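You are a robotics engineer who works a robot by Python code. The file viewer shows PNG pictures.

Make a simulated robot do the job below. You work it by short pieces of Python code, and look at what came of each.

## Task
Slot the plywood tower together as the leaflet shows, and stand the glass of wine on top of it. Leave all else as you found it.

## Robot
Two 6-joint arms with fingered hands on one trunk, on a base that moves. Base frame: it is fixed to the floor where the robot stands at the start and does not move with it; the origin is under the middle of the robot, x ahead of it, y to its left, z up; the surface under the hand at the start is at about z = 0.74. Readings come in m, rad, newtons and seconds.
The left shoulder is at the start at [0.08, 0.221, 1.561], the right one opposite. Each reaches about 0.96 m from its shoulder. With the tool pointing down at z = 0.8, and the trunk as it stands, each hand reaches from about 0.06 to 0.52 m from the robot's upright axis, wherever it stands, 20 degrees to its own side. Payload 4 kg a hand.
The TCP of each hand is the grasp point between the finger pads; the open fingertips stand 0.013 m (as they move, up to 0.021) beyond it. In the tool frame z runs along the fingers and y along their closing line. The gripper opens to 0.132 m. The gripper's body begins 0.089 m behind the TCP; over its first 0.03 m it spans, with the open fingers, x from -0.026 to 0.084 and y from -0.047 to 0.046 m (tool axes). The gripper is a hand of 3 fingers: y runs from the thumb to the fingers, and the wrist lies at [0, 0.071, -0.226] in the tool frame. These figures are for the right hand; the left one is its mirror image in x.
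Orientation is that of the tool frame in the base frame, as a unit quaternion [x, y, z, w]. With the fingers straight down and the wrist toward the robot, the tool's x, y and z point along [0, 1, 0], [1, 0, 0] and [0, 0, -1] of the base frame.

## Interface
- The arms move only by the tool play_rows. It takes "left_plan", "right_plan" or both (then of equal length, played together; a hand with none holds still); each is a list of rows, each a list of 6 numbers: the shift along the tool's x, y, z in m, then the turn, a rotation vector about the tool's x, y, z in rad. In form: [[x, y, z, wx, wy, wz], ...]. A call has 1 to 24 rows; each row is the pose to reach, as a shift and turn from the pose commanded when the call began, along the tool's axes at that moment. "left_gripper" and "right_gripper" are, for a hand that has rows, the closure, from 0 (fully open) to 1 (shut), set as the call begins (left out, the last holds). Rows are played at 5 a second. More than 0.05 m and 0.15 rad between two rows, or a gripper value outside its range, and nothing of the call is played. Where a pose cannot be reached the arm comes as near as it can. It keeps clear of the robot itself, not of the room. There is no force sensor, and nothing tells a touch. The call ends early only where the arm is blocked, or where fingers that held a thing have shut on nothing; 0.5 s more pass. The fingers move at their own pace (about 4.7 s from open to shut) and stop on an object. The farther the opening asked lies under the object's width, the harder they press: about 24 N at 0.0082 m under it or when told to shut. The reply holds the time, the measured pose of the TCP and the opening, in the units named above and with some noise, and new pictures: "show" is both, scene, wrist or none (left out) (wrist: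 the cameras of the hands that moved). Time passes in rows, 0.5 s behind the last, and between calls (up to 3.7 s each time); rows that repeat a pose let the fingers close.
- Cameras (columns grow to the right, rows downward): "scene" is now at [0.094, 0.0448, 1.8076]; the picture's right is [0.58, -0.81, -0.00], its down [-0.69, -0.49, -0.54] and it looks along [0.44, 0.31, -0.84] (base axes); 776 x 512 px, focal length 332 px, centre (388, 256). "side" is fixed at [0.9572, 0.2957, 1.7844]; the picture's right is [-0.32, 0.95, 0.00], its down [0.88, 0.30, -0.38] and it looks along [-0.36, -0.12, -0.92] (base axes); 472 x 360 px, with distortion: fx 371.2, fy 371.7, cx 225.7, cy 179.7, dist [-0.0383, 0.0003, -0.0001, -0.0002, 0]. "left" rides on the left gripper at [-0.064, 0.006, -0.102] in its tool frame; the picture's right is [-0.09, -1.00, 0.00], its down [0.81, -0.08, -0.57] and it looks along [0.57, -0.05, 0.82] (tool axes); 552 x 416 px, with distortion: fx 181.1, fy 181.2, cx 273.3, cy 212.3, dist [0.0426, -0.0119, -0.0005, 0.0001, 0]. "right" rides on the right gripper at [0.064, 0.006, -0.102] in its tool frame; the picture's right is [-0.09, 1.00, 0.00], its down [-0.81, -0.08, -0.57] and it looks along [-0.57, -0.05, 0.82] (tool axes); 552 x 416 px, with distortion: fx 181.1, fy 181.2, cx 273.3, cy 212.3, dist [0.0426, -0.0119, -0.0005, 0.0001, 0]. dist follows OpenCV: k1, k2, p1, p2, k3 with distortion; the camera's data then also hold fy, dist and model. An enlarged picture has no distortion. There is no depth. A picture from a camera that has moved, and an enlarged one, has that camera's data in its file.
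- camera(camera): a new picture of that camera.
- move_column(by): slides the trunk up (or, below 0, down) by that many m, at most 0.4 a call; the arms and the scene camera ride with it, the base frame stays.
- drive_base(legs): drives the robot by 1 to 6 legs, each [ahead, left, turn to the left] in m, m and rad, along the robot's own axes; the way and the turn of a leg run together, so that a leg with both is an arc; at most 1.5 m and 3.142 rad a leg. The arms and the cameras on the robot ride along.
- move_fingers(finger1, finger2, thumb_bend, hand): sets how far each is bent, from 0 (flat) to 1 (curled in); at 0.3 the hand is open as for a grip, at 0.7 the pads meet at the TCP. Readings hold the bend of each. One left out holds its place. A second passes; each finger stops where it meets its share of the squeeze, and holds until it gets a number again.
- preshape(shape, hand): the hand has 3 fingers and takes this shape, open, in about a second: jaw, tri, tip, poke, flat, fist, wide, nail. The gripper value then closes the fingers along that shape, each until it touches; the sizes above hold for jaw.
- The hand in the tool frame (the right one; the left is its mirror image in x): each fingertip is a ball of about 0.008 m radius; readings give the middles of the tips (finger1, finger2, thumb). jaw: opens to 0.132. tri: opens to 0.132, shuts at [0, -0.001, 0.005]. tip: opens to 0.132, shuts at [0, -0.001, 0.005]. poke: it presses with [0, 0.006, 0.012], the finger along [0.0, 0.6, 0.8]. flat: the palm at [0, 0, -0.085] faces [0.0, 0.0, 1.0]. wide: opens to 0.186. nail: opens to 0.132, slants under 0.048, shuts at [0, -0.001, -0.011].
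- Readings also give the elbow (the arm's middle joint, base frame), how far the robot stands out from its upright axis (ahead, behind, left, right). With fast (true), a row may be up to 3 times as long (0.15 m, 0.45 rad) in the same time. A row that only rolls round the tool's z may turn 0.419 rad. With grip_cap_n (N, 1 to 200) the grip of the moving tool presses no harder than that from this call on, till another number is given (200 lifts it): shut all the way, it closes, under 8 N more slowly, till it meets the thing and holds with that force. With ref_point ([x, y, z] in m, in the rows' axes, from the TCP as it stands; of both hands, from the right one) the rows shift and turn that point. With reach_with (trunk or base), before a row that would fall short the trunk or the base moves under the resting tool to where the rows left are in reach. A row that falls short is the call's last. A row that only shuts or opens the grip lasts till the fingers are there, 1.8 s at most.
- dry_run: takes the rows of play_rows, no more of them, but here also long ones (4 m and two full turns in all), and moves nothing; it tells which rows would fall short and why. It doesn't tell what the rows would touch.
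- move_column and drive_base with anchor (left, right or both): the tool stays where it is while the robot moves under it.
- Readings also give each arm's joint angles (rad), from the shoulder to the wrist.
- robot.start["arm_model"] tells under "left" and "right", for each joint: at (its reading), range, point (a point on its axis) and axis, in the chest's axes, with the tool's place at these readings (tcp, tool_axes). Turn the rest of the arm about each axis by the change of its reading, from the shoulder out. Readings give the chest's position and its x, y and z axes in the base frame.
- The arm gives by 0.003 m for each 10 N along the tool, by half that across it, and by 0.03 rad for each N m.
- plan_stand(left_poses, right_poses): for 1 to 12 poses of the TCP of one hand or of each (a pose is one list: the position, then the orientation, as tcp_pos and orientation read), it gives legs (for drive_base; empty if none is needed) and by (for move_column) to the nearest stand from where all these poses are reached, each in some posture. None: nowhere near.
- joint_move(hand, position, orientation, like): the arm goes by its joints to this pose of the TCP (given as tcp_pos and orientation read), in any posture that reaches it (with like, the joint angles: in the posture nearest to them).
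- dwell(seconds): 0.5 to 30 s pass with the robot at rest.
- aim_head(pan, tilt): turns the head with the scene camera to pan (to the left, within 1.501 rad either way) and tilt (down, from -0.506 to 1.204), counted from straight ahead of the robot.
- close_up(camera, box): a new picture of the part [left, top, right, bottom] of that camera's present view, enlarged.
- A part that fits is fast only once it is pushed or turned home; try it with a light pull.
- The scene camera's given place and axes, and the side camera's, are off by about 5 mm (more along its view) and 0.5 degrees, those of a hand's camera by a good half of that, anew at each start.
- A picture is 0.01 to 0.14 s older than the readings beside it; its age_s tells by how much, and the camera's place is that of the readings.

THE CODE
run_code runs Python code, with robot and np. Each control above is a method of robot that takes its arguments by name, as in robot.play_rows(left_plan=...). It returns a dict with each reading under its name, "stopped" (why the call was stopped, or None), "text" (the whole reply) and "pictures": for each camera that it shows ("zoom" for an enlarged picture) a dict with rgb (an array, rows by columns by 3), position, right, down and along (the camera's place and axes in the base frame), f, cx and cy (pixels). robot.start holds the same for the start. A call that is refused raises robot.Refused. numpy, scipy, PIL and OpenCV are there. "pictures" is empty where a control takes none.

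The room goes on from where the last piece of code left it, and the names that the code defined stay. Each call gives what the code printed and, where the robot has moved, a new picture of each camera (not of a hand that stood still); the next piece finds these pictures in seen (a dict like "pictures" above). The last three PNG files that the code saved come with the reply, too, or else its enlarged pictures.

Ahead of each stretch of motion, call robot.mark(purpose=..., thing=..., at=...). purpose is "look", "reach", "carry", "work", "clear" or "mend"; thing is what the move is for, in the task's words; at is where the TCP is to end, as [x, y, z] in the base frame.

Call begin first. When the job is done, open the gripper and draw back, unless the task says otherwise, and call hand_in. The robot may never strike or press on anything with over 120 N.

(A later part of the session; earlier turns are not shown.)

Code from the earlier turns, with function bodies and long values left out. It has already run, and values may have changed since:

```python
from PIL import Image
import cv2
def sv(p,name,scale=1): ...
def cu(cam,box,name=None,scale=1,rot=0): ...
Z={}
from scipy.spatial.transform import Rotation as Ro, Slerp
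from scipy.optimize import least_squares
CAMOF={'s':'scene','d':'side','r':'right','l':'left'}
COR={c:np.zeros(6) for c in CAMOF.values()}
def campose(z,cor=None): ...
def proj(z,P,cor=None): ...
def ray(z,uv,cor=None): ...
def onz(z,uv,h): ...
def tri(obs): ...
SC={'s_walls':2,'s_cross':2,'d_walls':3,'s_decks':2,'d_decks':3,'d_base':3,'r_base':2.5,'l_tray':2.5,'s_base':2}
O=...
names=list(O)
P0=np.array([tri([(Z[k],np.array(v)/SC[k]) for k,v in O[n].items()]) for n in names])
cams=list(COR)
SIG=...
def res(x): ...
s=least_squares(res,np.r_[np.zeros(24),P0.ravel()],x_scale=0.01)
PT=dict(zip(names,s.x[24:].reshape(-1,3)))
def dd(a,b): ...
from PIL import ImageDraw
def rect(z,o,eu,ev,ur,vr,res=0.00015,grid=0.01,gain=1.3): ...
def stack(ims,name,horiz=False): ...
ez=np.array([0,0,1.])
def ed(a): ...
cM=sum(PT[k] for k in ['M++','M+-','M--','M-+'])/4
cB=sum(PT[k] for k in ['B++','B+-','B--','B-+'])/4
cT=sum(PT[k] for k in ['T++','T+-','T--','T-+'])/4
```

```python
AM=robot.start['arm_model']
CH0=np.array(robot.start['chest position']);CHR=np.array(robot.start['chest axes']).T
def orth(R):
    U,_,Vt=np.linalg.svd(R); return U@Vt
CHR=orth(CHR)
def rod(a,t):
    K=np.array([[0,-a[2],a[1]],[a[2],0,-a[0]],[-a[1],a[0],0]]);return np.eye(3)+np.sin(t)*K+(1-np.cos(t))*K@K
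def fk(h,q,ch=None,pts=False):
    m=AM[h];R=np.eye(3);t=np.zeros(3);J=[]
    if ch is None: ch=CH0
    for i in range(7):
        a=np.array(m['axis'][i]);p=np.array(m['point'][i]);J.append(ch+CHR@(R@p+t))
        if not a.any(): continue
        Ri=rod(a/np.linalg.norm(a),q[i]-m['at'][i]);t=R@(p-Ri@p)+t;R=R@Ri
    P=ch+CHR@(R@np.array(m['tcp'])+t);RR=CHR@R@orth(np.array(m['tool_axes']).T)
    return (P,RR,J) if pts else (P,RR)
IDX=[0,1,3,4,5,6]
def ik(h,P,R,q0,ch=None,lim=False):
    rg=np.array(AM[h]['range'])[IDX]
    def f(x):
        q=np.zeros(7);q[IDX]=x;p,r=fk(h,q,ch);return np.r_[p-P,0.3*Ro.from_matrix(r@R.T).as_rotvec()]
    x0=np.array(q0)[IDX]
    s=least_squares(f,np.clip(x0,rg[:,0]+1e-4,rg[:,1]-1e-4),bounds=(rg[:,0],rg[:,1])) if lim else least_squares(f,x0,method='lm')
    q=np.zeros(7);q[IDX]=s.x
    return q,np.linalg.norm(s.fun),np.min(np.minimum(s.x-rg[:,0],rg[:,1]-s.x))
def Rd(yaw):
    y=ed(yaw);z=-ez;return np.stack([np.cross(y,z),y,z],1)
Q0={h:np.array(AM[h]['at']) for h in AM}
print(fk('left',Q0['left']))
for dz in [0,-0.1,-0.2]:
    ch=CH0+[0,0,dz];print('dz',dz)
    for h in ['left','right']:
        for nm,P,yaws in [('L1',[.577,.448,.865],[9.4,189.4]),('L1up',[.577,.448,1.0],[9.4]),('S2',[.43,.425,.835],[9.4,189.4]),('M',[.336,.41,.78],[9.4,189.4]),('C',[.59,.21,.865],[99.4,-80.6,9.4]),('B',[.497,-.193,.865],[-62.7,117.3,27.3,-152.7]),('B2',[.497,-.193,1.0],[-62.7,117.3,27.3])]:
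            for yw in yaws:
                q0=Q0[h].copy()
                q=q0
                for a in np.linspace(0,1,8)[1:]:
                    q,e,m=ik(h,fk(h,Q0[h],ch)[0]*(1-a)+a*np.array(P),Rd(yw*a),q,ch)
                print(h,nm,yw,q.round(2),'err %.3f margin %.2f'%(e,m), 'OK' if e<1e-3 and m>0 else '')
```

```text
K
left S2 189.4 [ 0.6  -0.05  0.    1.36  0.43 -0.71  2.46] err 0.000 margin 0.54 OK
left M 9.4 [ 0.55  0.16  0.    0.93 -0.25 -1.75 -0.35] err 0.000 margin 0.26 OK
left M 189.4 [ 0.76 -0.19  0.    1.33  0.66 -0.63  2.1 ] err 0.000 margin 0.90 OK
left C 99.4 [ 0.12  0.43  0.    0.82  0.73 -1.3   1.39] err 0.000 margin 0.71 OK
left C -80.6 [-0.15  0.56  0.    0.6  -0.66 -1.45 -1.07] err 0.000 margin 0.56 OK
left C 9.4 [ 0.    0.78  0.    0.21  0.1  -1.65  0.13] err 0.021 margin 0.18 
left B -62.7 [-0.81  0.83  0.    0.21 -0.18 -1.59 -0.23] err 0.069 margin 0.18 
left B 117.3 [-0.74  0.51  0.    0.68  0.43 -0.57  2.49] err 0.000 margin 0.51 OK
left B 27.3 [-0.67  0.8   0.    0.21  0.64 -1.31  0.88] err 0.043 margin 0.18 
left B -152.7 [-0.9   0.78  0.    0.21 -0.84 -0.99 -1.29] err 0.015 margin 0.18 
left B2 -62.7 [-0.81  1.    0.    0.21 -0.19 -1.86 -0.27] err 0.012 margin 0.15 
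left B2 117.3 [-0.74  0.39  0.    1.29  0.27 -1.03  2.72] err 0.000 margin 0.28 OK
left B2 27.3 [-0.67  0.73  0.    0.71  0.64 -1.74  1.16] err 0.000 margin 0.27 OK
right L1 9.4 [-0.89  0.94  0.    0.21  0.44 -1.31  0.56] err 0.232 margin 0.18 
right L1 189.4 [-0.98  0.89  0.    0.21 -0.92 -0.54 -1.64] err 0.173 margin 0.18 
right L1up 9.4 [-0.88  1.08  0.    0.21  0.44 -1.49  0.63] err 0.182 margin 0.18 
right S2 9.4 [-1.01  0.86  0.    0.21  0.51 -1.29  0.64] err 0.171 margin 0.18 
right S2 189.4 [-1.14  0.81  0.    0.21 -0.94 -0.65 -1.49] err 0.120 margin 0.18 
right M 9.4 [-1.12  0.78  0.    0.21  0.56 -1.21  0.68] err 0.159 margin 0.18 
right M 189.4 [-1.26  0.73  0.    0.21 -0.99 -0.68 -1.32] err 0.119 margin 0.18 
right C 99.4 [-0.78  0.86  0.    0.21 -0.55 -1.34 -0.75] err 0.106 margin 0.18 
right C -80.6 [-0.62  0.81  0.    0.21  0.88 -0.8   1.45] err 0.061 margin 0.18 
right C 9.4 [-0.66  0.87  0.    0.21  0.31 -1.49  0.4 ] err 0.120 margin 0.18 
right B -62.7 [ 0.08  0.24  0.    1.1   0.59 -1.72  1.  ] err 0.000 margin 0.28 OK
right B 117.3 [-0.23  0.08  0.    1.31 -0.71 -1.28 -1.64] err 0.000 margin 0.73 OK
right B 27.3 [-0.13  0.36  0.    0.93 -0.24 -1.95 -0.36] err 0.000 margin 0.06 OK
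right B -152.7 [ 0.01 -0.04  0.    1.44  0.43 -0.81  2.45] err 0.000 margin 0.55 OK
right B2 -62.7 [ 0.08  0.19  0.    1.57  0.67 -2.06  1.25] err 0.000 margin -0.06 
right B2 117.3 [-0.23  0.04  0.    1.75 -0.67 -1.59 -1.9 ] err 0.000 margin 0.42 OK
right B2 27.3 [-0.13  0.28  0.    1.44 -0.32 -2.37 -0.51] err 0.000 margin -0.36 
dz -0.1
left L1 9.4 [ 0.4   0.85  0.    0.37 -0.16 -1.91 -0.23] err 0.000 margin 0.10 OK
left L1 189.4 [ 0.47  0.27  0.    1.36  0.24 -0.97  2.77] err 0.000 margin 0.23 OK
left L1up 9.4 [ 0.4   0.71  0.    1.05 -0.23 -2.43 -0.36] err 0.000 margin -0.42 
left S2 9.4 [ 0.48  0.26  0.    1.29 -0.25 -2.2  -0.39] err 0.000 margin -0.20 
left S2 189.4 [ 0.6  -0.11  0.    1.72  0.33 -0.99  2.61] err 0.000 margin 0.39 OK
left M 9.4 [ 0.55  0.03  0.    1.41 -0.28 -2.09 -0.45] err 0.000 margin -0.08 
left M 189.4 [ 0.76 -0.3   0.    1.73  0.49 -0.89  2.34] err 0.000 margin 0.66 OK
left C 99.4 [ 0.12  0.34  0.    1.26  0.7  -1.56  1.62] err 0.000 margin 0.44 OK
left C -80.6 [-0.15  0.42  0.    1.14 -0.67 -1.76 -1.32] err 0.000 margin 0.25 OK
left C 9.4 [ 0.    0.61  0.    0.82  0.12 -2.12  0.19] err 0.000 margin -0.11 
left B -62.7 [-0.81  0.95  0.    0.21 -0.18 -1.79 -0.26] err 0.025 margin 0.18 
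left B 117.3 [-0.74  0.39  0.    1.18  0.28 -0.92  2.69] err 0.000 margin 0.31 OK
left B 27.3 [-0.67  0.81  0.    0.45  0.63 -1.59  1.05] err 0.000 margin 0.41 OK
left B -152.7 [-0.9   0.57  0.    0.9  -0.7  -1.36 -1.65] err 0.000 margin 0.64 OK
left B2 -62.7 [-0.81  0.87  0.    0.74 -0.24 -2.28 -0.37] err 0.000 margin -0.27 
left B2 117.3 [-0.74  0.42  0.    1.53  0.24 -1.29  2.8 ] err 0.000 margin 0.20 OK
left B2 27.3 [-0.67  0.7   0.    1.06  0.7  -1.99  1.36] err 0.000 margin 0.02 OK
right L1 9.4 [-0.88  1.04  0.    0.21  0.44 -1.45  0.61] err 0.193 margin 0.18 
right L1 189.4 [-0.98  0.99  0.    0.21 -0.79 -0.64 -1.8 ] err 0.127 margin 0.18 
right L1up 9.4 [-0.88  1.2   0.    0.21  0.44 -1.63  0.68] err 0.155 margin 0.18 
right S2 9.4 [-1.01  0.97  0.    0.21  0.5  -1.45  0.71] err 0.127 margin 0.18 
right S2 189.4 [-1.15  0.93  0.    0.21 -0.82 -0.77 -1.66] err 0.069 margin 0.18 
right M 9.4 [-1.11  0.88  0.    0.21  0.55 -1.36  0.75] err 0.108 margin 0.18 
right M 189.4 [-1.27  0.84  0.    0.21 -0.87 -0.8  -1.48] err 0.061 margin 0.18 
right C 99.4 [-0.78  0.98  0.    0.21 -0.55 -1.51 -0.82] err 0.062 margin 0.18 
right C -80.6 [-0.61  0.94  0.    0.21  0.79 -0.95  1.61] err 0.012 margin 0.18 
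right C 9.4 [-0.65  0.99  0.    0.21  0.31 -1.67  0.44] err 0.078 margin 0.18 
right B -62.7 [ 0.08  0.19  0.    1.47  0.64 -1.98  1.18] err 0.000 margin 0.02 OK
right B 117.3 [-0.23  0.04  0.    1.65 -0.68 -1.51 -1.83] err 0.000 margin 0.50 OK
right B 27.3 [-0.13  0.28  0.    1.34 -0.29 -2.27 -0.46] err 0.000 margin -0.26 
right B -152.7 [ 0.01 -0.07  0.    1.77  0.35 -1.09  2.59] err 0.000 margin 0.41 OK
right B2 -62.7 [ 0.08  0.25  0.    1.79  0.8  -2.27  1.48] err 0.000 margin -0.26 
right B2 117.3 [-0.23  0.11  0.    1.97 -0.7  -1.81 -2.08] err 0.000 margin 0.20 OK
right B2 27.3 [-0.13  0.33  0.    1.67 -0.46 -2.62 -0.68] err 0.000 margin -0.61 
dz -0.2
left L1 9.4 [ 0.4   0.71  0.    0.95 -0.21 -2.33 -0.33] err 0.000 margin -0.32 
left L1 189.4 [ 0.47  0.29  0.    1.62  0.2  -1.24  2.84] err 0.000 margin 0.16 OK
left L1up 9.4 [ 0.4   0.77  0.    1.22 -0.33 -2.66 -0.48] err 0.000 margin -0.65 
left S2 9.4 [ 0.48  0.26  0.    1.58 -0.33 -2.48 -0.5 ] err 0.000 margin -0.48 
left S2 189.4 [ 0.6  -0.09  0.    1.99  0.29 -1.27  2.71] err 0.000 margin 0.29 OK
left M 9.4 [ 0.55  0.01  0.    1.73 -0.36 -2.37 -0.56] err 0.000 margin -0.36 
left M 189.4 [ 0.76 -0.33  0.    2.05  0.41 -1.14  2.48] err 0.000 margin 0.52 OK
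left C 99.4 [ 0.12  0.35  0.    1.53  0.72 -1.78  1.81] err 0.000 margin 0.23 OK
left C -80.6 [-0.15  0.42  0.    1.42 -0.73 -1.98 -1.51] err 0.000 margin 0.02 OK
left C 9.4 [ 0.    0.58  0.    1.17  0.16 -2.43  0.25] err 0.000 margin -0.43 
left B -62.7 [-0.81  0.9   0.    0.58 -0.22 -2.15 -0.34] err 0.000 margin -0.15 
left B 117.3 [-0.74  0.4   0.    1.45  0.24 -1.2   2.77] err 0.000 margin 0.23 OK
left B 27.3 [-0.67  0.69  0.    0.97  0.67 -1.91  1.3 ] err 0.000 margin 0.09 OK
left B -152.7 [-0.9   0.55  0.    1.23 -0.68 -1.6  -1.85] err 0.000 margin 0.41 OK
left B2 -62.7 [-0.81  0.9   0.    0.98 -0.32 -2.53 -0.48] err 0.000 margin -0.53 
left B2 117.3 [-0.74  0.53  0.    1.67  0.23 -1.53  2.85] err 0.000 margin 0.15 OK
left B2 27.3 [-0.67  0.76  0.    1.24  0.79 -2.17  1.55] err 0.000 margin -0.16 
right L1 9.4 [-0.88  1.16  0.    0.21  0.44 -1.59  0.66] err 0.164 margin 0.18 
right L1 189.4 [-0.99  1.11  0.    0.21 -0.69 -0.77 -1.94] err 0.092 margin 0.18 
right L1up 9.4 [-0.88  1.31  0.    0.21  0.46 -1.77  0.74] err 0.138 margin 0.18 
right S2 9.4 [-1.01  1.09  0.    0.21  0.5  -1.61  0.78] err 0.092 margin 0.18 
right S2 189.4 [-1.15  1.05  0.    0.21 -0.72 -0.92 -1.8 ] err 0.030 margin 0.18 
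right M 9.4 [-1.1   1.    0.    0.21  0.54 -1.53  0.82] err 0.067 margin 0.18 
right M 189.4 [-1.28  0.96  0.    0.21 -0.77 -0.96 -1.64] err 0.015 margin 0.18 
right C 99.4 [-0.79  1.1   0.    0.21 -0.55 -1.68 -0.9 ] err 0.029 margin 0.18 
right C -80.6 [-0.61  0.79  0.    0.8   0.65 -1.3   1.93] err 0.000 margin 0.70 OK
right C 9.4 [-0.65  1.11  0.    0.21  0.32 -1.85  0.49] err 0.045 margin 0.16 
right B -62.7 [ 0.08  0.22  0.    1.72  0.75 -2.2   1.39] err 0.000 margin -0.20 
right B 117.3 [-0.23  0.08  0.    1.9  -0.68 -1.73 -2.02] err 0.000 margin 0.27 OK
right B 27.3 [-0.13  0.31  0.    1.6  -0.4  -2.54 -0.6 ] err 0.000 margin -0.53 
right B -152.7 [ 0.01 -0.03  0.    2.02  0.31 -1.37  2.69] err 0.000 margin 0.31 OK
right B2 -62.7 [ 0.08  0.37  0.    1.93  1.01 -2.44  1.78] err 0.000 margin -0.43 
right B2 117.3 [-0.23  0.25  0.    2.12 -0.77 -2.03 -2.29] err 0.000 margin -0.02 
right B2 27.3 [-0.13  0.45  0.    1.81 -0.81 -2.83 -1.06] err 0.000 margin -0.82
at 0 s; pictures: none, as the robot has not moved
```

```python
src=r'''
class Part:
    # extruded polygon; A columns = (u,v,w) axes in the part frame; w from w0 to w1
    def __init__(s,outer,holes,A,w0,w1,tabs=()):
        s.A=np.array(A,float);s.w=(w0*1e-3,w1*1e-3);s.tabs=tabs
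        def ccw(p,sg):
            p=np.array(p,float)*1e-3;a=np.sum(p[:,0]*np.roll(p[:,1],-1)-p[:,1]*np.roll(p[:,0],-1));return p if a*sg>0 else p[::-1]
        s.loops=[ccw(outer,1)]+[ccw(h,-1) for h in holes]
        o=s.loops[0];s.lo=np.r_[o.min(0),s.w[0]];s.hi=np.r_[o.max(0),s.w[1]]
        s.res=2e-4;sh=((s.hi-s.lo)[:2]/s.res).round().astype(int)+1
        s.mask=np.zeros(sh[::-1],np.uint8)
        for i,l in enumerate(s.loops): cv2.fillPoly(s.mask,[((l-s.lo[:2])/s.res).round().astype(np.int32)],int(i==0))
        s.E=[]  # a,b,n1,n2,in1,in2,light1
        for l in s.loops:
            n=len(l)
            for i in range(n):
                a,b,c=l[i],l[(i+1)%n],l[(i+2)%n];d=(b-a)/np.linalg.norm(b-a);no=np.array([d[1],-d[0],0])
                for w,sg in((s.w[0],-1),(s.w[1],1)):
                    s.E.append([s.A@v for v in(np.r_[a,w],np.r_[b,w],np.array([0,0,sg]),no,-no,np.array([0,0,-sg]))]+[1])
                d2=(c-b)/np.linalg.norm(c-b)
                if d[0]*d2[1]-d[1]*d2[0]>0.9:
                    s.E.append([s.A@v for v in(np.r_[b,s.w[0]],np.r_[b,s.w[1]],no,np.array([d2[1],-d2[0],0]),-np.r_[d,0],np.r_[d2,0])]+[0])
        S=[]
        for k,e in enumerate(s.E):
            L=np.linalg.norm(e[1]-e[0]);m=max(2,int(L/0.003))
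            for t in np.linspace(0.0018/L,1-0.0018/L,m): S.append(np.r_[e[0]+t*(e[1]-e[0]),(e[1]-e[0])/L,e[2],e[3],e[4],e[5],e[6],k])
        s.S=np.array(S)
    def hides(s,T,C,P):
        p,R=T;M=R@s.A;c=(C-p)@M;q=(P-p)@M;d=c-q;d/=np.linalg.norm(d,axis=1)[:,None];d[np.abs(d)<1e-9]=1e-9
        def slab(lo,hi):
            t1=(lo-q)/d;t2=(hi-q)/d;return np.maximum(np.minimum(t1,t2).max(1),0.0006),np.maximum(t1,t2).min(1)
        a,b=slab(s.lo+1e-4,s.hi-1e-4);out=np.zeros(len(P),bool);i=np.where(b>a)[0]
        for f in np.linspace(0.02,0.98,12):
            x=q[i]+d[i]*(a[i]+f*(b[i]-a[i]))[:,None];ij=((x[:,:2]-s.lo[:2])/s.res).round().astype(int)
            out[i]|=s.mask[ij[:,1].clip(0,s.mask.shape[0]-1),ij[:,0].clip(0,s.mask.shape[1]-1)]>0
        for (u0,u1,v0,v1) in s.tabs:
            a,b=slab(np.array([u0-1,v0,-2.8])*1e-3,np.array([u1+1,v1,2.8])*1e-3);out|=b>a
        return out
AW=np.array([[1,0,0],[0,0,-1],[0,1,0]])
def wall(L,H,slots,tx,tw):
    o=[(-L/2,0),(L/2,0),(L/2,H)]
    for x in sorted(slots)[::-1]: o+=[(x+5.7,H),(x+3.2,H-6),(x+3.2,H/2-.5),(x-3.2,H/2-.5),(x-3.2,H-6),(x-5.7,H)]
    return Part(o+[(-L/2,H)],[],AW,-3,3,[(c-tw/2,c+tw/2,a,b) for c in(-tx,tx) for a,b in((H,H+7),(-9,0))])
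def cross(W,H):
    o=[(-W/2,0)]
    for x in(-26,26): o+=[(x-5.7,0),(x-3.2,6),(x-3.2,H/2+.5),(x+3.2,H/2+.5),(x+3.2,6),(x+5.7,0)]
    return Part(o+[(W/2,0),(W/2,H),(-W/2,H)],[],AW,-3,3)
def rc(x,y,a,b): return [(x-a/2,y-b/2),(x+a/2,y-b/2),(x+a/2,y+b/2),(x-a/2,y+b/2)]
def plate(L,W,t,sl): return Part(rc(0,0,L,W),[rc(sx*x,sy*26,w,6.4) for x,w in sl for sx in(-1,1) for sy in(-1,1)],np.eye(3),-t,0)
def Rz(a): return Ro.from_euler('z',a,degrees=True).as_matrix()
def campose(z,cor=None):
    R=orth(np.stack([z['right'],z['down'],z['along']],1))
    c=(COR if cor is None else cor)[z['cam']]+SHOT.get(z.get('shot'),0)
    return np.array(z['position'])+R@c[:3], R@Ro.from_rotvec(c[3:]).as_matrix()
def capsules(st):
    out=[]
    for h in('left','right'):
        p=np.array(st[h+'_tcp_pos']);R=Ro.from_quat(st[h+'_orientation']).as_matrix();sx=1 if h=='right' else -1
        W=lambda v:p+R@np.array(v,float)
        for t in st[h+'_fingertips']:
            sg=np.sign(t[1]);k=[t[0],sg*(0.034+0.42*abs(t[1])),-0.042]
            out+=[(W(t),W(k),0.012),(W(k),W([t[0],sg*0.03,-0.095]),0.014)]
        out+=[(W([0,0,-0.12]),W([0,0.071,-0.226]),0.052),(W([0,0,-0.125]),W([sx*0.07,0.006,-0.118]),0.02)]
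        J=fk(h,st[h+'_joint angles'],np.array(st['chest position']),True)[2]
        out+=[(J[5],J[4],0.045),(J[4],J[3],0.06),(J[3],J[1],0.06)]
    return out
def caphide(caps,C,P):
    out=np.zeros(len(P),bool);d=C-P;L=np.linalg.norm(d,axis=1);d=d/L[:,None]
    for a,b,r in caps:
        for f in np.linspace(0,1,int(np.linalg.norm(b-a)/r*2)+2):
            c=a+f*(b-a)
            if np.linalg.norm(c-C)<r+0.03: continue
            t=np.clip(((c-P)*d).sum(1),0,L);out|=np.linalg.norm(P+d*t[:,None]-c,axis=1)<r
    return out
def kind(k): return MOD[k.split('@')[0]]
def visible(z,k,scene):
    m=kind(k);p,R=POSE[k];S=m.S;C,Rc=campose(z)
    P=p+S[:,:3]@R.T;v=C-P;v/=np.linalg.norm(v,axis=1)[:,None]
    f1=((S[:,6:9]@R.T)*v).sum(1);f2=((S[:,9:12]@R.T)*v).sum(1)
    uv=proj(z,P);H,W=z['rgb'].shape[:2];dep=(P-C)@Rc[:,2]
    ok=((f1>0)|(f2>0))&(dep>0.02)&(uv[:,0]>6)&(uv[:,1]>6)&(uv[:,0]<W-6)&(uv[:,1]<H-6)
    th=m.w[1]-m.w[0]
    ok&=~((f2>0)&(f2*th*z['f']/dep<3.0)&(S[:,18]>0))&~((f1>0)&(f1<0.05))
    i=np.where(ok)[0]
    if len(i):
        hid=caphide(z['caps'],C,P[i]) if 'caps' in z else np.zeros(len(i),bool)
        for o in scene: hid|=kind(o).hides(POSE[o],C,P[i]+2e-4*((S[i,6:9]+S[i,9:12]*(o==k))@R.T))
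        i=i[~hid]
    return i,P[i],uv[i],f1[i],f2[i]
def measure(z,k,scene,rad):
    i,P,uv,f1,f2=visible(z,k,scene)
    if len(i)<3: return None
    S=kind(k).S[i];R=POSE[k][1]
    t=proj(z,P+1e-4*S[:,3:6]@R.T)-uv;t/=np.linalg.norm(t,axis=1)[:,None];n=np.stack([-t[:,1],t[:,0]],1)
    ins=np.where((f1>0)[:,None],S[:,12:15],S[:,15:18])
    n*=np.sign(((proj(z,P+1e-4*ins@R.T)-uv)*n).sum(1))[:,None]
    light=(f1>0)&(S[:,18]>0);pol=np.where(light,np.where(f2>0,1,0),-1);use=~((S[:,18]==0)&(f1>0)&(f2>0))
    if 'g' not in z: z['g']=cv2.GaussianBlur(z['rgb'].astype(np.float32),(0,0),0.7)
    C,Rc=campose(z);dep=(P-C)@Rc[:,2];rp=np.clip(rad*z['f']/dep,1.8,40)
    ss=np.arange(-np.ceil(rp.max())-1.5,np.ceil(rp.max())+1.51,0.5);pr=0
    for a in(-1.5,0,1.5):
        q=(uv[:,None]+a*t[:,None]+ss[None,:,None]*n[:,None]-0.5).astype(np.float32)
        pr=pr+cv2.remap(z['g'],q[...,0],q[...,1],cv2.INTER_CUBIC,borderMode=cv2.BORDER_REPLICATE)/3
    g=pr[:,2:]-pr[:,:-2];s2=ss[1:-1];mag=np.linalg.norm(g,axis=2)/1.732;sg=np.sign(g.sum(2))
    mag=np.where((pol[:,None]==0)|(sg==pol[:,None]),mag,0)
    pk=np.zeros_like(mag,bool);pk[:,1:-1]=(mag[:,1:-1]>=mag[:,2:])&(mag[:,1:-1]>mag[:,:-2])
    sc=mag*pk*np.exp(-0.7*(s2[None]/rp[:,None])**2)*(np.abs(s2[None])<=rp[:,None]);j=sc.argmax(1).clip(1,len(s2)-2);r=np.arange(len(j))
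    a,b,c=mag[r,j-1],mag[r,j],mag[r,j+1];off=s2[j]+0.25*(a-c)/np.minimum(a-2*b+c,-1e-6)
    good=(sc[r,j]>0)&(b>3)&use
    if good.sum()<3: return None
    return dict(z=z,k=k,X=S[good,:3],q=(uv+off[:,None]*n)[good],n=n[good],w=np.clip(b[good]/14,0.2,1),sg=sg[r,j][good],e=S[good,19].astype(int),dep=dep[good])
SSIG={'scene':np.r_[[5e-4]*3,[1e-3]*3],'side':np.r_[[1e-6]*6],'left':np.r_[[4e-4]*3,[2e-3]*3],'right':np.r_[[4e-4]*3,[2e-3]*3]}
def resid(m):
    p,R=POSE[m['k']];return ((proj(m['z'],p+m['X']@R.T)-m['q'])*m['n']).sum(1)+BIAS[m['z']['cam']]*m['sg']
def solve(MS,objs,shots,camfree,it=4,sig=0.35,pri={}):
    ix={};n=0
    for k in [('o',o) for o in objs]+[('s',s) for s in shots]+[('c',c) for c in camfree]: ix[k]=np.arange(n,n+6);n+=6
    for c in camfree: ix[('b',c)]=np.array([n]);n+=1
    for s in shots: SHOT.setdefault(s,np.zeros(6))
    for _ in range(it):
        H=np.zeros((n,n));g=np.zeros(n)
        for m in MS:
            z=m['z'];p,R=POSE[m['k']];C,Rc=campose(z);A=m['X']@R.T;Q=(p+A-C)@Rc;nn=m['n'];r=resid(m)
            dQ=z['f']/Q[:,2:3]*np.c_[nn,-(nn*Q[:,:2]).sum(1)/Q[:,2]];dP=dQ@Rc.T;Jc=np.c_[-dQ,np.cross(dQ,Q)]
            Js=[];I=[]
            for key,J in((('o',m['k']),np.c_[dP,np.cross(A,dP)]),(('s',z['shot']),Jc),(('c',z['cam']),Jc),(('b',z['cam']),m['sg'][:,None])):
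                if key in ix: Js.append(J);I.append(ix[key])
            if not Js: continue
            J=np.hstack(Js);I=np.concatenate(I);s2=sig**2+(0.8e-4*z['f']/Q[:,2])**2
            w=m['w']/s2/(1+r*r/(2*s2))**1.5/6
            H[np.ix_(I,I)]+=J.T@(J*w[:,None]);g[I]+=J.T@(w*r)
        for (t,k),I in ix.items():
            if t=='c': w=1/SIG[k]**2;v=COR[k]
            elif t=='s': w=1/SSIG[k[0]]**2;v=SHOT[k]
            elif t=='b': w=np.array([10.]);v=BIAS[k]
            else:
                w=np.ones(6)*1e3;v=np.zeros(6)
                if k in pri:
                    (p0,R0),sg=pri[k];w=1/np.array(sg)**2;v=np.r_[POSE[k][0]-p0,Ro.from_matrix(POSE[k][1]@R0.T).as_rotvec()]
                elif k in FLAT: w[3:5]=1/FLAT[k]**2;v[3:5]=np.cross(ez,POSE[k][1][:,2])[:2]
            H[I,I]+=w;g[I]+=w*v
        d=-np.linalg.solve(H,g)
        for (t,k),I in ix.items():
            if t=='c': COR[k]=COR[k]+d[I]
            elif t=='s': SHOT[k]=SHOT[k]+d[I]
            elif t=='b': BIAS[k]+=d[I][0]
            else: POSE[k]=(POSE[k][0]+d[I[:3]],Ro.from_rotvec(d[I[3:]]).as_matrix()@POSE[k][1])
    sd=np.sqrt(np.diag(np.linalg.inv(H)));return {k:sd[I] for (t,k),I in ix.items() if t!='b'}
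def fit(zs,scene,free,camfree=(),rads=(0.003,0.0015,0.001),extra=[],use=None,pri={}):
    for rad in rads:
        MS=[m for z in zs for k in (use or scene) for m in [measure(z,k,scene,rad)] if m]
        sh=list({m['z']['shot'] for m in MS+extra})
        if rad>0.0012: solve(MS+extra,free,sh,camfree,3,sig=rad*700,pri=pri)
        sd=solve(MS+extra,free,sh,camfree,4,pri=pri)
    return MS,sd
def show(k,sd=None,ref=None):
    p,R=POSE[k]
    if ref: p0,R0=POSE[ref];p=R0.T@(p-p0);R=R0.T@R
    print(k,'in',ref or 'world','mm',(p*1000).round(2),'yaw,pitch,roll',Ro.from_matrix(R).as_euler('ZYX',degrees=True).round(2),'' if sd is None or k not in sd else 'sd %s %s'%((sd[k][:3]*1000).round(2),np.degrees(sd[k][3:]).round(2)))
def stats(MS):
    D={}
    for m in MS: D.setdefault((m['z']['shot'],m['k']),[]).append(resid(m))
    print('; '.join('%s%s %s n%d %.2f'%(k[0][0][:2],k[0][1],k[1],len(r),np.median(np.abs(r))) for k,v in D.items() for r in [np.concatenate(v)]))
def over(z,scene,MS=None,sc=2,keys=None):
    im=Image.fromarray((255*(z['rgb']/255.)**0.75).astype(np.uint8));im=im.resize((int(im.width*sc),int(im.height*sc)),Image.BICUBIC);d=ImageDraw.Draw(im)
    for k in keys or scene:
        for u,v in visible(z,k,scene)[2]*sc: d.rectangle([u-1,v-1,u,v],fill=(0,255,255))
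    for m in MS or []:
        if m['z'] is z:
            for (u,v),r in zip(m['q']*sc,resid(m)):
                if abs(r)>1: d.rectangle([u-1,v-1,u,v],fill=(255,0,0))
    return im
'''
open('vis.py','w').write(src);exec(src)
SHOT={};BIAS={c:0. for c in COR}
z=Z['s_cross']
for a,b,h in [((650,101),(538,317),.882),((853,183),(745,405),.882),((1060,267),(957,494),.882),((583,515),(463,755),.852),((790,606),(676,850),.852)]:
    A=onz(z,np.array(a)/2,h);B=onz(z,np.array(b)/2,h);print((A+B)/2,np.linalg.norm(A-B),np.degrees(np.arctan2(*(A-B)[1::-1])))
print('glass',onz(z,(787/2,75/2),0.745), 'tray',onz(z,(1167/2,460/2),0.762))
```

```text
[0.5704 0.2892 0.882 ] 0.07403083681466284 9.271409017654198
[0.58   0.2308 0.882 ] 0.07427886858916208 9.015954229386743
[0.5896 0.1728 0.882 ] 0.07411935349593783 8.792291494562127
[0.4688 0.2427 0.852 ] 0.07476753553440069 9.126231576585306
[0.4784 0.1847 0.852 ] 0.0741098662591512 8.944358117884931
glass [0.7157 0.3028 0.745 ] tray [0.6572 0.1391 0.762 ]
at 0 s; pictures: none, as the robot has not moved
```

```python
MOD={'B':plate(260,140,15,[(56,26.4)]),'M':plate(200,76,9,[(56,26.4),(22,22.4)]),'T':plate(130,76,9,[(22,22.4)])}
MOD['L1']=MOD['L2']=wall(200,120,[-88,0,88],56,26);MOD['S1']=MOD['S2']=wall(130,90,[-53,53],22,22)
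MOD['C1']=MOD['C2']=MOD['C3']=cross(76,120);MOD['D1']=MOD['D2']=cross(76,90)
POSE={'B':(cB,Rz(27.3)),'M':(cM,Rz(99.35)),'T':(cT,Rz(99.35))}
for k,H in [('L1',.12),('L2',.12),('S1',.09),('S2',.09)]: POSE[k]=((PT[k+'_t+n']+PT[k+'_t-n'])/2+.003*ed(9.35)-H*ez,Rz(99.35))
for k,p in zip(['C1','C2','C3','D1','D2'],[(.5704,.2892),(.58,.2308),(.5896,.1728),(.4688,.2427),(.4784,.1847)]): POSE[k]=(np.r_[p,.762],Rz(189.35))
FLAT={'B':2e-4,'M':1e-3,'T':1e-3}
ST=robot.start;SID=0
FULL={}
def full(cam):
    if (cam,SID) not in FULL:
        z=robot.camera(camera=cam)['pictures'][cam];z['cam']=cam;FULL[(cam,SID)]=z
    return FULL[(cam,SID)]
def projfull(cam,P):
    z=full(cam);C,R=campose(z);Q=(np.atleast_2d(P)-C)@R;Q=Q[(Q[:,2]>0.01)&(np.hypot(Q[:,0],Q[:,1])<1.9*Q[:,2])]
    if not len(Q): return np.zeros((0,2))
    K=np.array([[z['f'],0,z['cx']],[0,z.get('fy',z['f']),z['cy']],[0,0,1]])
    return cv2.projectPoints(Q,np.zeros(3),np.zeros(3),K,np.array(z.get('dist',np.zeros(5)),float))[0][:,0]
def tag(z,cam):
    z['cam']=cam;z['shot']=(cam,SID);z['caps']=capsules(ST);return z
def corners(keys):
    out=[]
    for k in keys:
        m=kind(k);p,R=POSE[k];out.append(p+m.S[::3,:3]@R.T)
    return np.vstack(out)
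def shoot(cam,P,zoom=6,pad=5):
    H,W=full(cam)['rgb'].shape[:2];uv=projfull(cam,P);uv=uv[(uv[:,0]>0)&(uv[:,0]<W)&(uv[:,1]>0)&(uv[:,1]<H)]
    if not len(uv): return []
    lo=uv.min(0)-pad;hi=uv.max(0)+pad;sz=np.array([W,H])/zoom;n=np.ceil((hi-lo)/(sz-2)).astype(int);out=[]
    cs=[np.linspace(lo[i]+sz[i]/2,hi[i]-sz[i]/2,n[i]) if n[i]>1 else [(lo[i]+hi[i])/2] for i in(0,1)]
    for y in cs[1]:
        for x in cs[0]:
            c=np.clip([x,y],sz/2,np.array([W,H])-sz/2)
            if not (np.abs(uv-c)<sz/2).all(1).any(): continue
            out.append(tag(robot.close_up(camera=cam,box=[int(round(v)) for v in np.r_[c-sz/2,c+sz/2]])['pictures']['zoom'],cam))
    return out
SCN=list(POSE);TRAY=[k for k in SCN if k!='B']
import time;t0=time.time()
zs=[]
for cam,zm in [('scene',6),('side',6),('right',3),('left',3)]:
    zs+=shoot(cam,corners(TRAY),zm)+shoot(cam,corners(['B']),zm)
print(len(zs),time.time()-t0)
for z in zs: print(z['cam'],z['f'],z['cx'],z['cy'],z['position'],z['along'],z['age_s'])
MS0,sd=fit(zs,SCN,SCN,cams,rads=(0.002,0.0015,0.001))
for k in SCN: show(k,sd)
print(COR,BIAS);stats(MS0);print(time.time()-t0)
over(zs[0],SCN,MS0).save('a.png');over(zs[1],SCN,MS0).save('b.png');over([z for z in zs if z['cam']=='side'][3],SCN,MS0,3).save('c.png')
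ZS0=zs
```

```text
21 7.903619766235352
scene 1976.1 519.0 148.8 [0.094  0.0448 1.8076] [ 0.4407  0.3142 -0.8409] 0.022
scene 1976.1 379.1 148.8 [0.094  0.0448 1.8076] [ 0.4407  0.3142 -0.8409] 0.022
scene 1981.3 519.3 -194.7 [0.094  0.0448 1.8076] [ 0.4407  0.3142 -0.8409] 0.022
scene 1996.7 379.0 -198.2 [0.094  0.0448 1.8076] [ 0.4407  0.3142 -0.8409] 0.022
scene 1981.3 -465.6 -505.1 [0.094  0.0448 1.8076] [ 0.4407  0.3142 -0.8409] 0.022
scene 1976.1 -463.3 -643.0 [0.094  0.0448 1.8076] [ 0.4407  0.3142 -0.8409] 0.022
side 2206.4 46.2 396.6 [0.9572 0.2957 1.7844] [-0.3631 -0.1227 -0.9236] 0.119
side 2200.1 -185.3 396.6 [0.9572 0.2957 1.7844] [-0.3631 -0.1227 -0.9236] 0.119
side 2188.3 -415.0 395.9 [0.9572 0.2957 1.7844] [-0.3631 -0.1227 -0.9236] 0.119
side 2209.6 46.2 224.3 [0.9572 0.2957 1.7844] [-0.3631 -0.1227 -0.9236] 0.119
side 2203.3 -185.7 224.2 [0.9572 0.2957 1.7844] [-0.3631 -0.1227 -0.9236] 0.119
side 2190.7 -415.5 224.2 [0.9572 0.2957 1.7844] [-0.3631 -0.1227 -0.9236] 0.119
side 2206.4 46.2 51.8 [0.9572 0.2957 1.7844] [-0.3631 -0.1227 -0.9236] 0.119
side 2203.3 -185.7 51.7 [0.9572 0.2957 1.7844] [-0.3631 -0.1227 -0.9236] 0.119
side 2190.7 -415.5 52.0 [0.9572 0.2957 1.7844] [-0.3631 -0.1227 -0.9236] 0.119
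side 2190.7 815.5 520.4 [0.9572 0.2957 1.7844] [-0.3631 -0.1227 -0.9236] 0.119
side 2200.1 817.3 349.4 [0.9572 0.2957 1.7844] [-0.3631 -0.1227 -0.9236] 0.119
right 531.4 804.5 623.6 [0.5732 0.0819 1.0754] [-0.0542 -0.5737 -0.8172] 0.033
right 547.6 338.5 175.1 [0.5732 0.0819 1.0754] [-0.0542 -0.5737 -0.8172] 0.033
left 559.9 525.3 634.6 [0.4487 0.5301 1.0734] [-0.0525  0.5727 -0.8181] 0.039
left 558.3 61.9 633.7 [0.4487 0.5301 1.0734] [-0.0525  0.5727 -0.8181] 0.039
B in world mm [ 496.41 -193.91  759.33] yaw,pitch,roll [27.27  0.    0.  ] sd [1.7  1.46 1.84] [0.01 0.01 0.13]
M in world mm [334.79 410.52 782.17] yaw,pitch,roll [99.29  0.02 -0.01] sd [1.36 1.51 1.81] [0.04 0.05 0.13]
T in world mm [369.49 198.49 782.25] yaw,pitch,roll [99.29  0.    0.  ] sd [1.34 1.49 1.8 ] [0.05 0.05 0.13]
L1 in world mm [576.3  449.99 760.31] yaw,pitch,roll [99.28  0.03  0.02] sd [1.39 1.46 1.81] [0.06 0.06 0.13]
L2 in world mm [527.11 441.97 760.29] yaw,pitch,roll [99.28  0.02 -0.04] sd [1.38 1.46 1.81] [0.06 0.06 0.13]
S1 in world mm [477.85 433.93 760.26] yaw,pitch,roll [99.28  0.02 -0.08] sd [1.38 1.46 1.81] [0.09 0.08 0.13]
S2 in world mm [428.6  425.86 760.18] yaw,pitch,roll [99.28  0.03 -0.12] sd [1.37 1.47 1.81] [0.07 0.06 0.13]
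C1 in world mm [573.92 291.7  747.36] yaw,pitch,roll [-170.62   -1.56    0.48] sd [1.35 1.46 1.83] [0.07 0.16 0.13]
C2 in world mm [591.36 235.83 747.94] yaw,pitch,roll [-170.83    2.28   -0.51] sd [1.43 1.48 1.97] [0.09 0.26 0.14]
C3 in world mm [593.61 174.01 747.81] yaw,pitch,roll [-170.75   -1.41    0.19] sd [1.5  1.48 1.85] [0.11 0.37 0.14]
D1 in world mm [473.25 245.89 747.77] yaw,pitch,roll [-170.71    0.11   -0.06] sd [1.37 1.46 1.87] [0.12 0.29 0.14]
D2 in world mm [485.57 187.6  746.83] yaw,pitch,roll [-170.77    1.82   -0.3 ] sd [1.44 1.47 1.96] [0.11 0.34 0.14]
{'scene': array([-0.0005,  0.0045, -0.006 ,  0.0009,  0.0056,  0.0016]), 'side': array([ 0.0012, -0.0021,  0.0035,  0.006 , -0.0026, -0.0009]), 'right': array([ 0.0004,  0.0012, -0.0014,  0.0018, -0.0015, -0.0031]), 'left': array([-0.0015,  0.0005,  0.0049, -0.0018,  0.0016,  0.0003])} {'scene': np.float64(-0.03764353388453297), 'side': np.float64(-0.05992551508266865), 'right': np.float64(0.060546934915641025), 'left': np.float64(-0.28262737203199456)}
sc0 M n954 0.09; sc0 L1 n487 0.06; sc0 L2 n565 0.05; sc0 S1 n382 0.06; sc0 S2 n520 0.07; sc0 C1 n555 0.11; sc0 C2 n725 0.07; sc0 D1 n583 0.08; sc0 D2 n530 0.11; sc0 C3 n43 0.12; sc0 T n396 0.10; sc0 B n473 0.24; si0 M n782 0.09; si0 T n368 0.08; si0 C3 n446 0.12; si0 D1 n188 0.10; si0 D2 n93 0.08; si0 S2 n411 0.12; si0 L2 n571 0.09; si0 C1 n544 0.32; si0 C2 n93 0.15; si0 L1 n409 0.09; si0 S1 n342 0.09; si0 B n313 0.16; ri0 T n77 0.21; ri0 B n479 0.10; le0 L1 n56 0.16; le0 L2 n60 0.11; le0 S1 n6 0.49; le0 M n73 0.11; le0 S2 n62 0.12
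11.688239812850952
at 0 s; pictures: a.png, b.png, c.png
```

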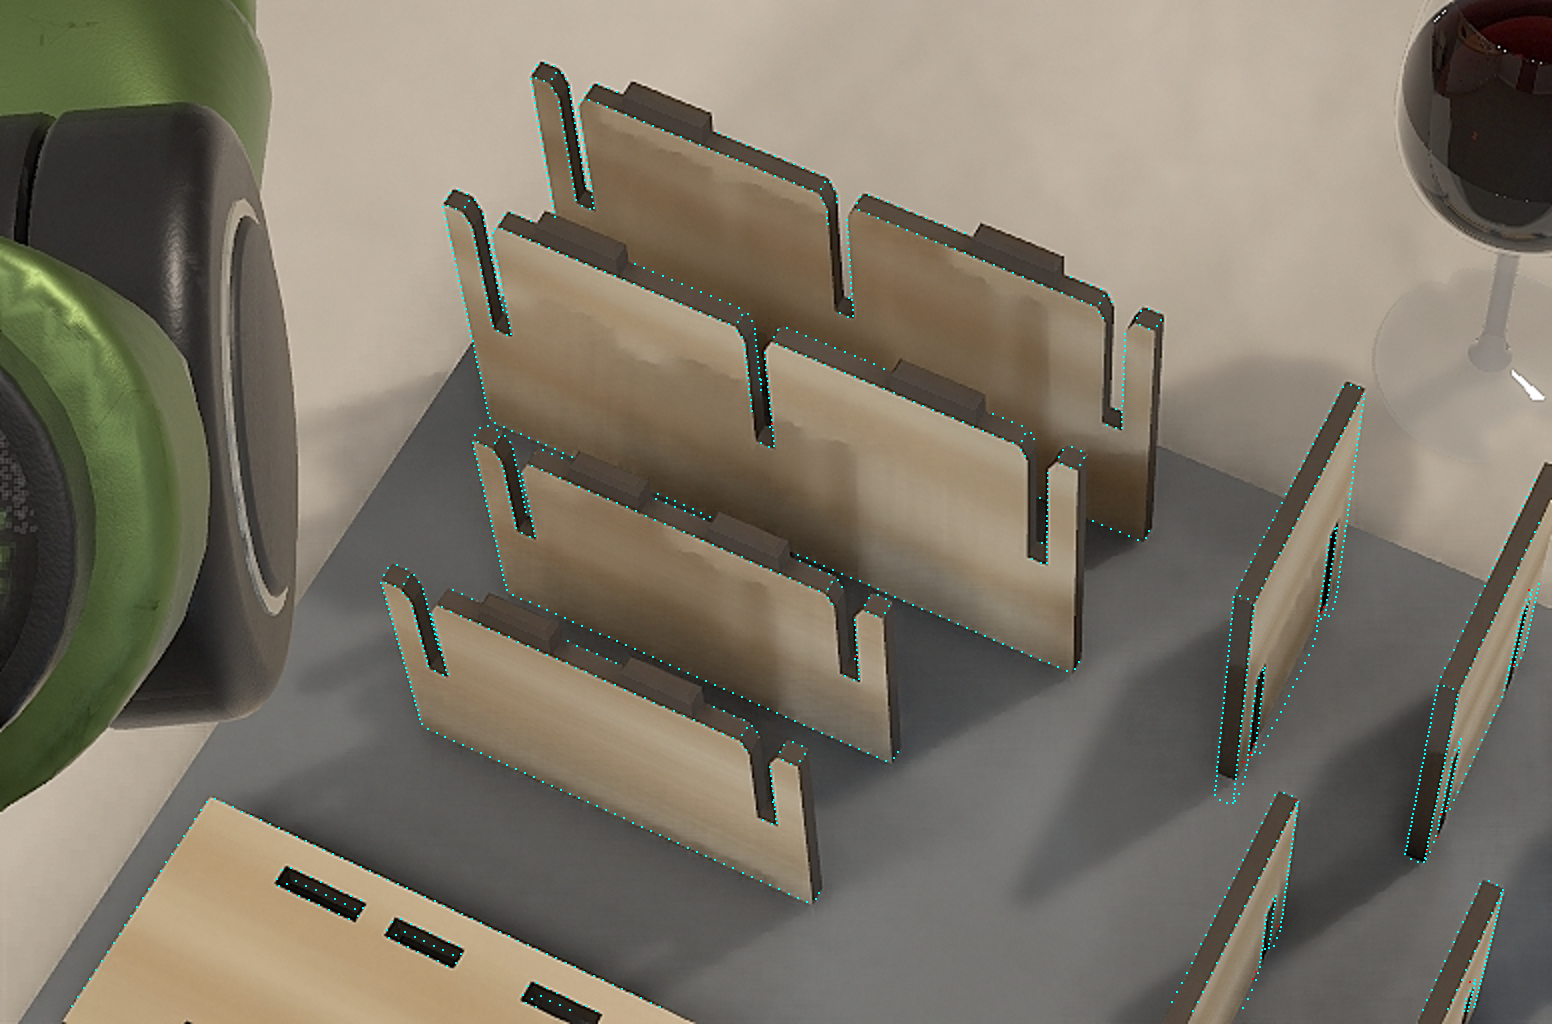

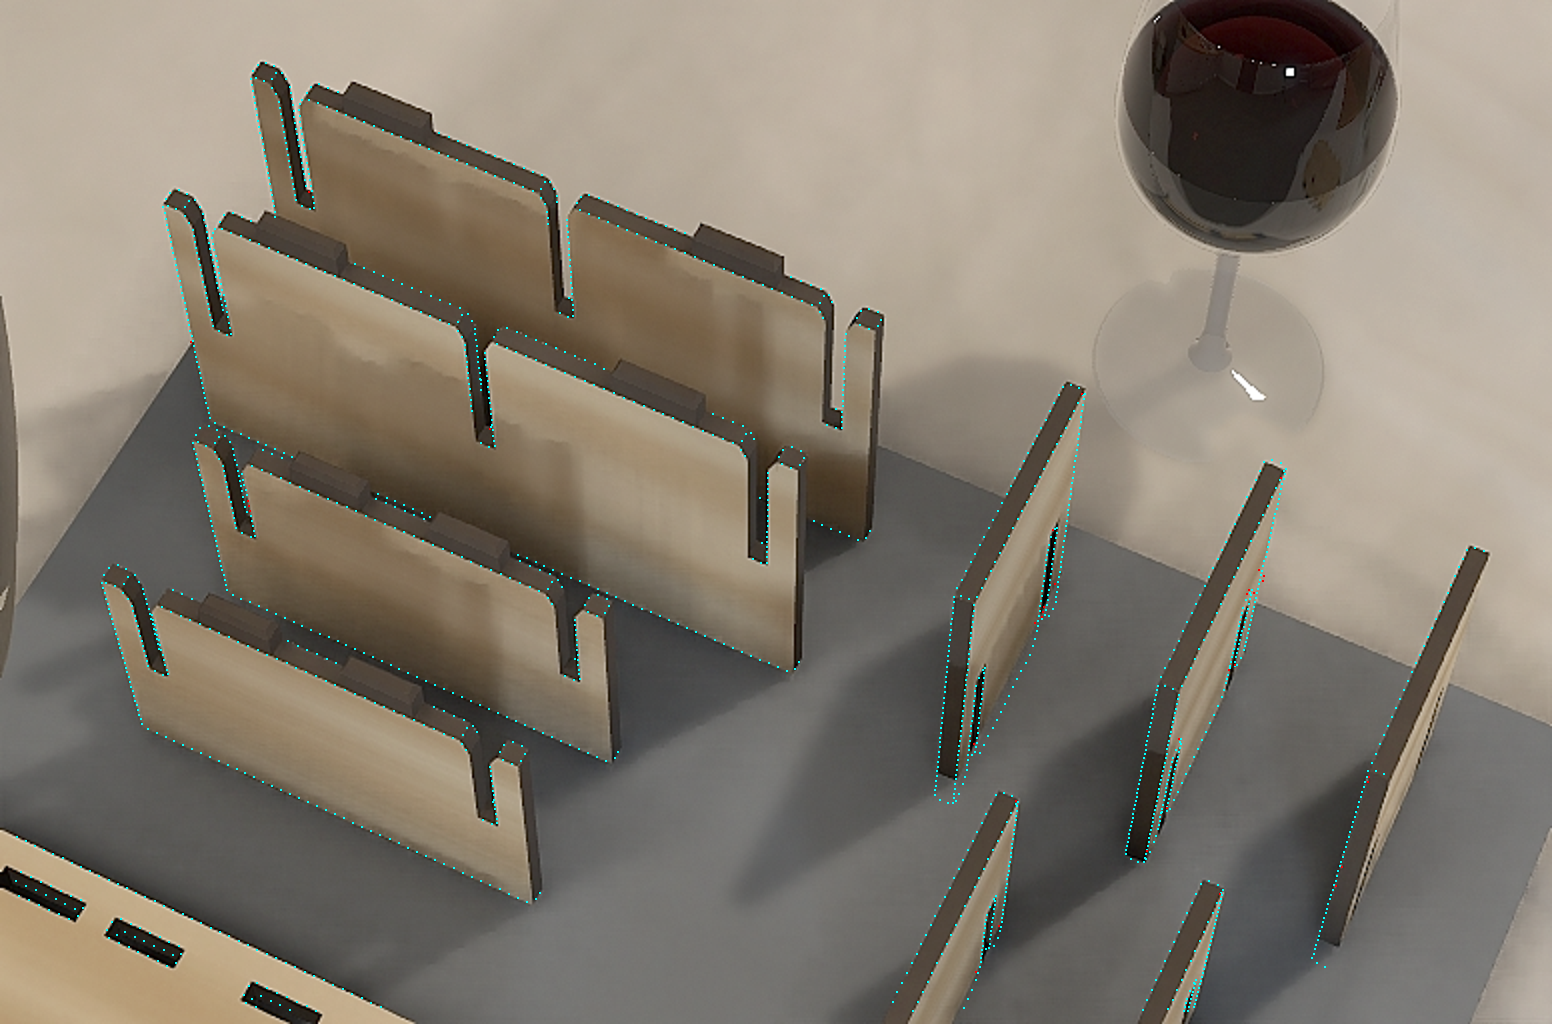

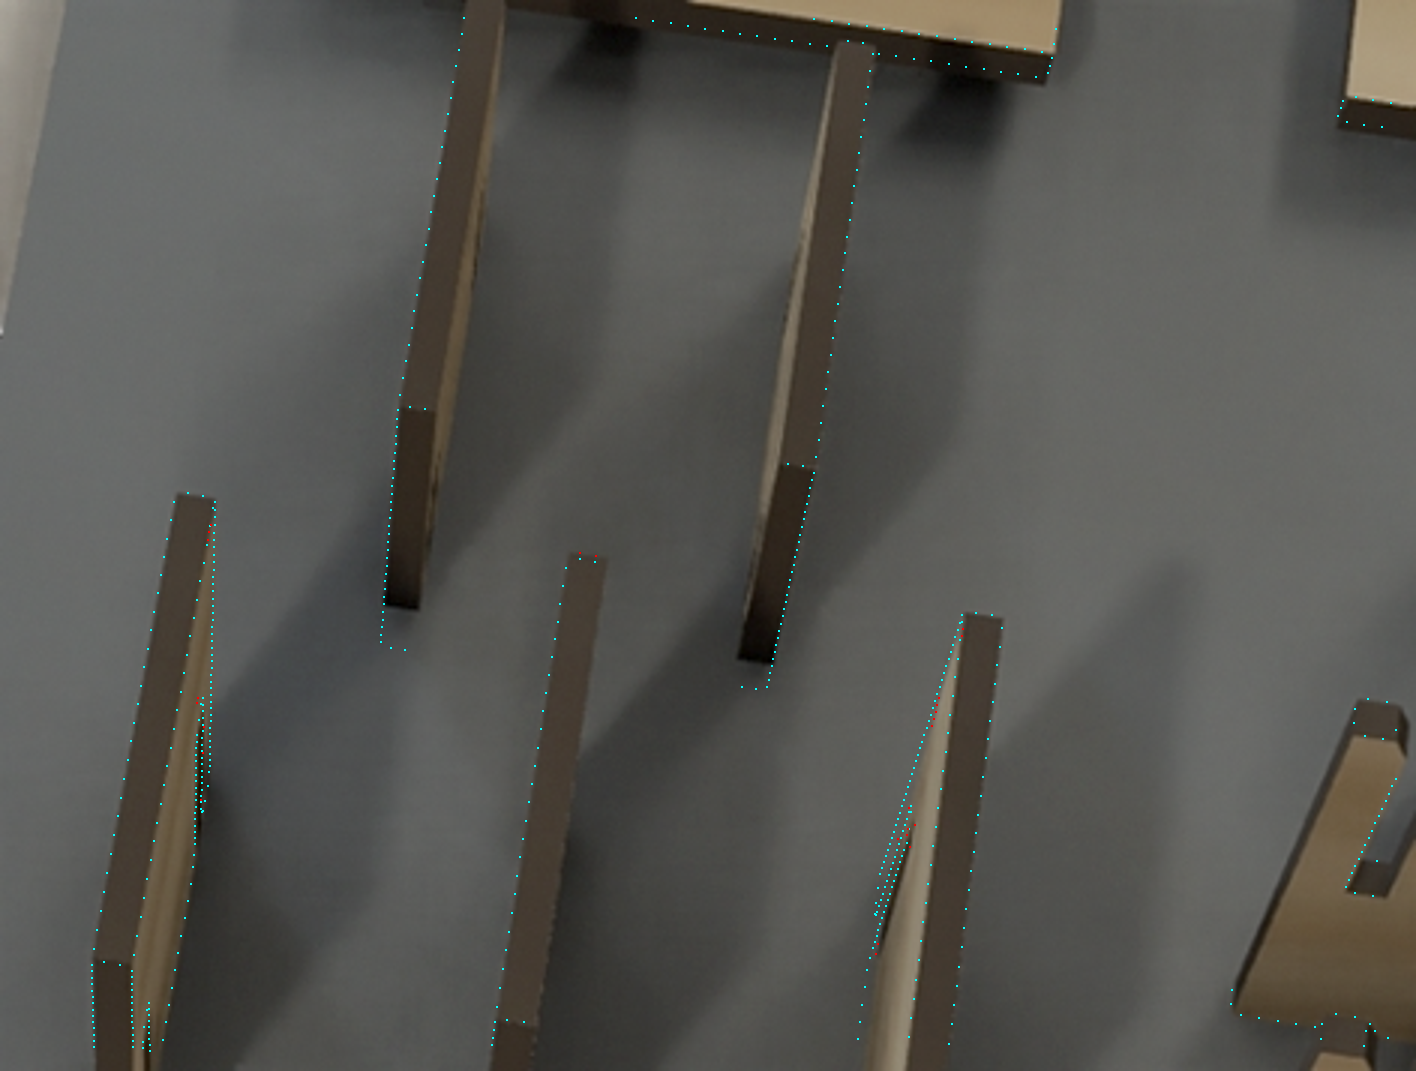

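```python
Rt=Rz(99.28)
for k,v in [('s_decks',(79,322)),('s_decks',(1415,984)),('s_cross',(1167,460)),('l_tray',(327,433)),('d_decks',(81,277)),('d_decks',(1339,454))]:
    print(Rt.T@(onz(Z[k],np.array(v)/SC[k],0.7602)-POSE['L2'][0]))
a=onz(Z['s_decks'],np.array((79,322))/2,0.7602);b=onz(Z['s_cross'],np.array((1167,460))/2,0.7602);d=Rt.T@(a-b);print(d)
MOD['Y']=plate(round(abs(d[0])*1000),round(abs(d[1])*1000),20,[]);POSE['Y']=((a+b)/2-[0,0,0.0004],Rt)
for k,p in zip(['C1','C2','C3','D1','D2'],[(.5772,.2928),(.5869,.2336),(.5966,.1744),(.4733,.2459),(.483,.1867)]): POSE[k]=(np.r_[p,.748],Rz(189.28))
for k in TRAY: FLAT[k]=1e-3
USE=list(SCN);SCN=USE+['Y']
def score(k,zs):
    ms=[m for z in zs for m in [measure(z,k,SCN,0.001)] if m];r=np.concatenate([resid(m) for m in ms]);w=np.concatenate([m['w'] for m in ms]);return np.sum(w*np.exp(-r*r/0.18))
for k,L,W,sl in [('B',260,140,[(56,26.4)]),('M',200,76,[(56,26.4),(22,22.4)]),('T',130,76,[(22,22.4)])]:
    o=[]
    for t in range(8,22):
        MOD[k]=plate(L,W,t,sl);o.append((round(score(k,ZS0)),t))
    print(k,o);MOD[k]=plate(L,W,max(o)[1],sl)
MS0,sd=fit(ZS0,SCN,USE,cams,rads=(0.002,0.0015,0.001),use=USE)
for k in USE: show(k,sd)
print(COR,BIAS);stats(MS0)
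over(ZS0[4],SCN,MS0).save('a.png');over(ZS0[1],SCN,MS0).save('b.png');over(ZS0[16],SCN,MS0,3).save('c.png')
```

```text
[ 0.1194  0.2499 -0.0001]
[-0.3194  0.2498 -0.0001]
[-0.3193 -0.0799 -0.0001]
[ 0.1195 -0.0797 -0.0001]
[-0.3195  0.2496 -0.0001]
[ 0.1198  0.2501 -0.0001]
[0.4387 0.3297 0.    ]
B [(595, 8), (584, 9), (609, 10), (615, 11), (631, 12), (673, 13), (713, 14), (870, 15), (937, 16), (706, 17), (703, 18), (675, 19), (677, 20), (688, 21)]
M [(1444, 8), (1455, 9), (1491, 10), (1590, 11), (1608, 12), (1506, 13), (1474, 14), (1475, 15), (1502, 16), (1524, 17), (1520, 18), (1528, 19), (1584, 20), (1520, 21)]
T [(680, 8), (690, 9), (701, 10), (709, 11), (749, 12), (703, 13), (695, 14), (699, 15), (697, 16), (699, 17), (705, 18), (707, 19), (726, 20), (705, 21)]
B in world mm [ 496.29 -194.07  759.12] yaw,pitch,roll [27.28  0.   -0.  ] sd [1.68 1.44 1.82] [0.01 0.01 0.13]
M in world mm [334.64 410.57 782.18] yaw,pitch,roll [99.29  0.02  0.02] sd [1.34 1.49 1.8 ] [0.03 0.04 0.13]
T in world mm [369.34 198.48 782.2 ] yaw,pitch,roll [99.29  0.    0.01] sd [1.32 1.47 1.8 ] [0.05 0.05 0.13]
L1 in world mm [576.21 450.02 760.26] yaw,pitch,roll [99.28  0.01  0.02] sd [1.36 1.45 1.8 ] [0.04 0.04 0.13]
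L2 in world mm [526.96 441.98 760.26] yaw,pitch,roll [99.28 -0.   -0.01] sd [1.36 1.44 1.8 ] [0.04 0.03 0.13]
S1 in world mm [477.67 433.94 760.25] yaw,pitch,roll [99.27  0.   -0.02] sd [1.35 1.44 1.8 ] [0.05 0.04 0.13]
S2 in world mm [428.41 425.87 760.21] yaw,pitch,roll [99.28  0.01 -0.05] sd [1.35 1.45 1.8 ] [0.04 0.04 0.13]
C1 in world mm [576.64 293.12 747.6 ] yaw,pitch,roll [-170.73   -0.     -0.01] sd [1.31 1.44 1.82] [0.03 0.05 0.13]
C2 in world mm [586.25 233.89 747.62] yaw,pitch,roll [-170.7    -0.01    0.  ] sd [1.33 1.45 1.85] [0.04 0.06 0.14]
C3 in world mm [595.99 174.76 747.57] yaw,pitch,roll [-170.73   -0.     -0.01] sd [1.35 1.45 1.84] [0.04 0.06 0.14]
D1 in world mm [472.96 245.78 747.71] yaw,pitch,roll [-170.71   -0.     -0.02] sd [1.32 1.44 1.85] [0.04 0.05 0.14]
D2 in world mm [482.87 186.66 747.25] yaw,pitch,roll [-170.7    0.    -0. ] sd [1.37 1.44 1.95] [0.04 0.06 0.14]
{'scene': array([-0.0001,  0.0039, -0.0061,  0.0002,  0.0053,  0.002 ]), 'side': array([ 0.001 , -0.002 ,  0.0034,  0.0062, -0.0024, -0.0009]), 'right': array([ 0.0002,  0.0011, -0.0013,  0.0019, -0.0013, -0.0033]), 'left': array([-0.0015,  0.0005,  0.0048, -0.0021,  0.0017,  0.0006])} {'scene': np.float64(-0.04902711561082289), 'side': np.float64(-0.057533182330515596), 'right': np.float64(-0.09576542520643626), 'left': np.float64(-0.27791656265075476)}
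sc0 M n975 0.07; sc0 L1 n485 0.05; sc0 L2 n565 0.05; sc0 S1 n383 0.06; sc0 S2 n520 0.07; sc0 C1 n555 0.08; sc0 C2 n584 0.06; sc0 D1 n525 0.07; sc0 D2 n435 0.08; sc0 C3 n40 0.05; sc0 T n405 0.09; sc0 B n485 0.09; si0 M n861 0.08; si0 T n424 0.08; si0 C3 n382 0.10; si0 D1 n183 0.10; si0 D2 n94 0.07; si0 S2 n410 0.12; si0 L2 n570 0.09; si0 C1 n666 0.17; si0 C2 n141 0.09; si0 L1 n408 0.09; si0 S1 n342 0.08; si0 B n312 0.11; ri0 T n105 0.10; ri0 B n486 0.06; le0 L1 n56 0.14; le0 L2 n59 0.14; le0 S1 n6 0.49; le0 M n73 0.12; le0 S2 n62 0.10
at 0 s; pictures: a.png, b.png, c.png
```

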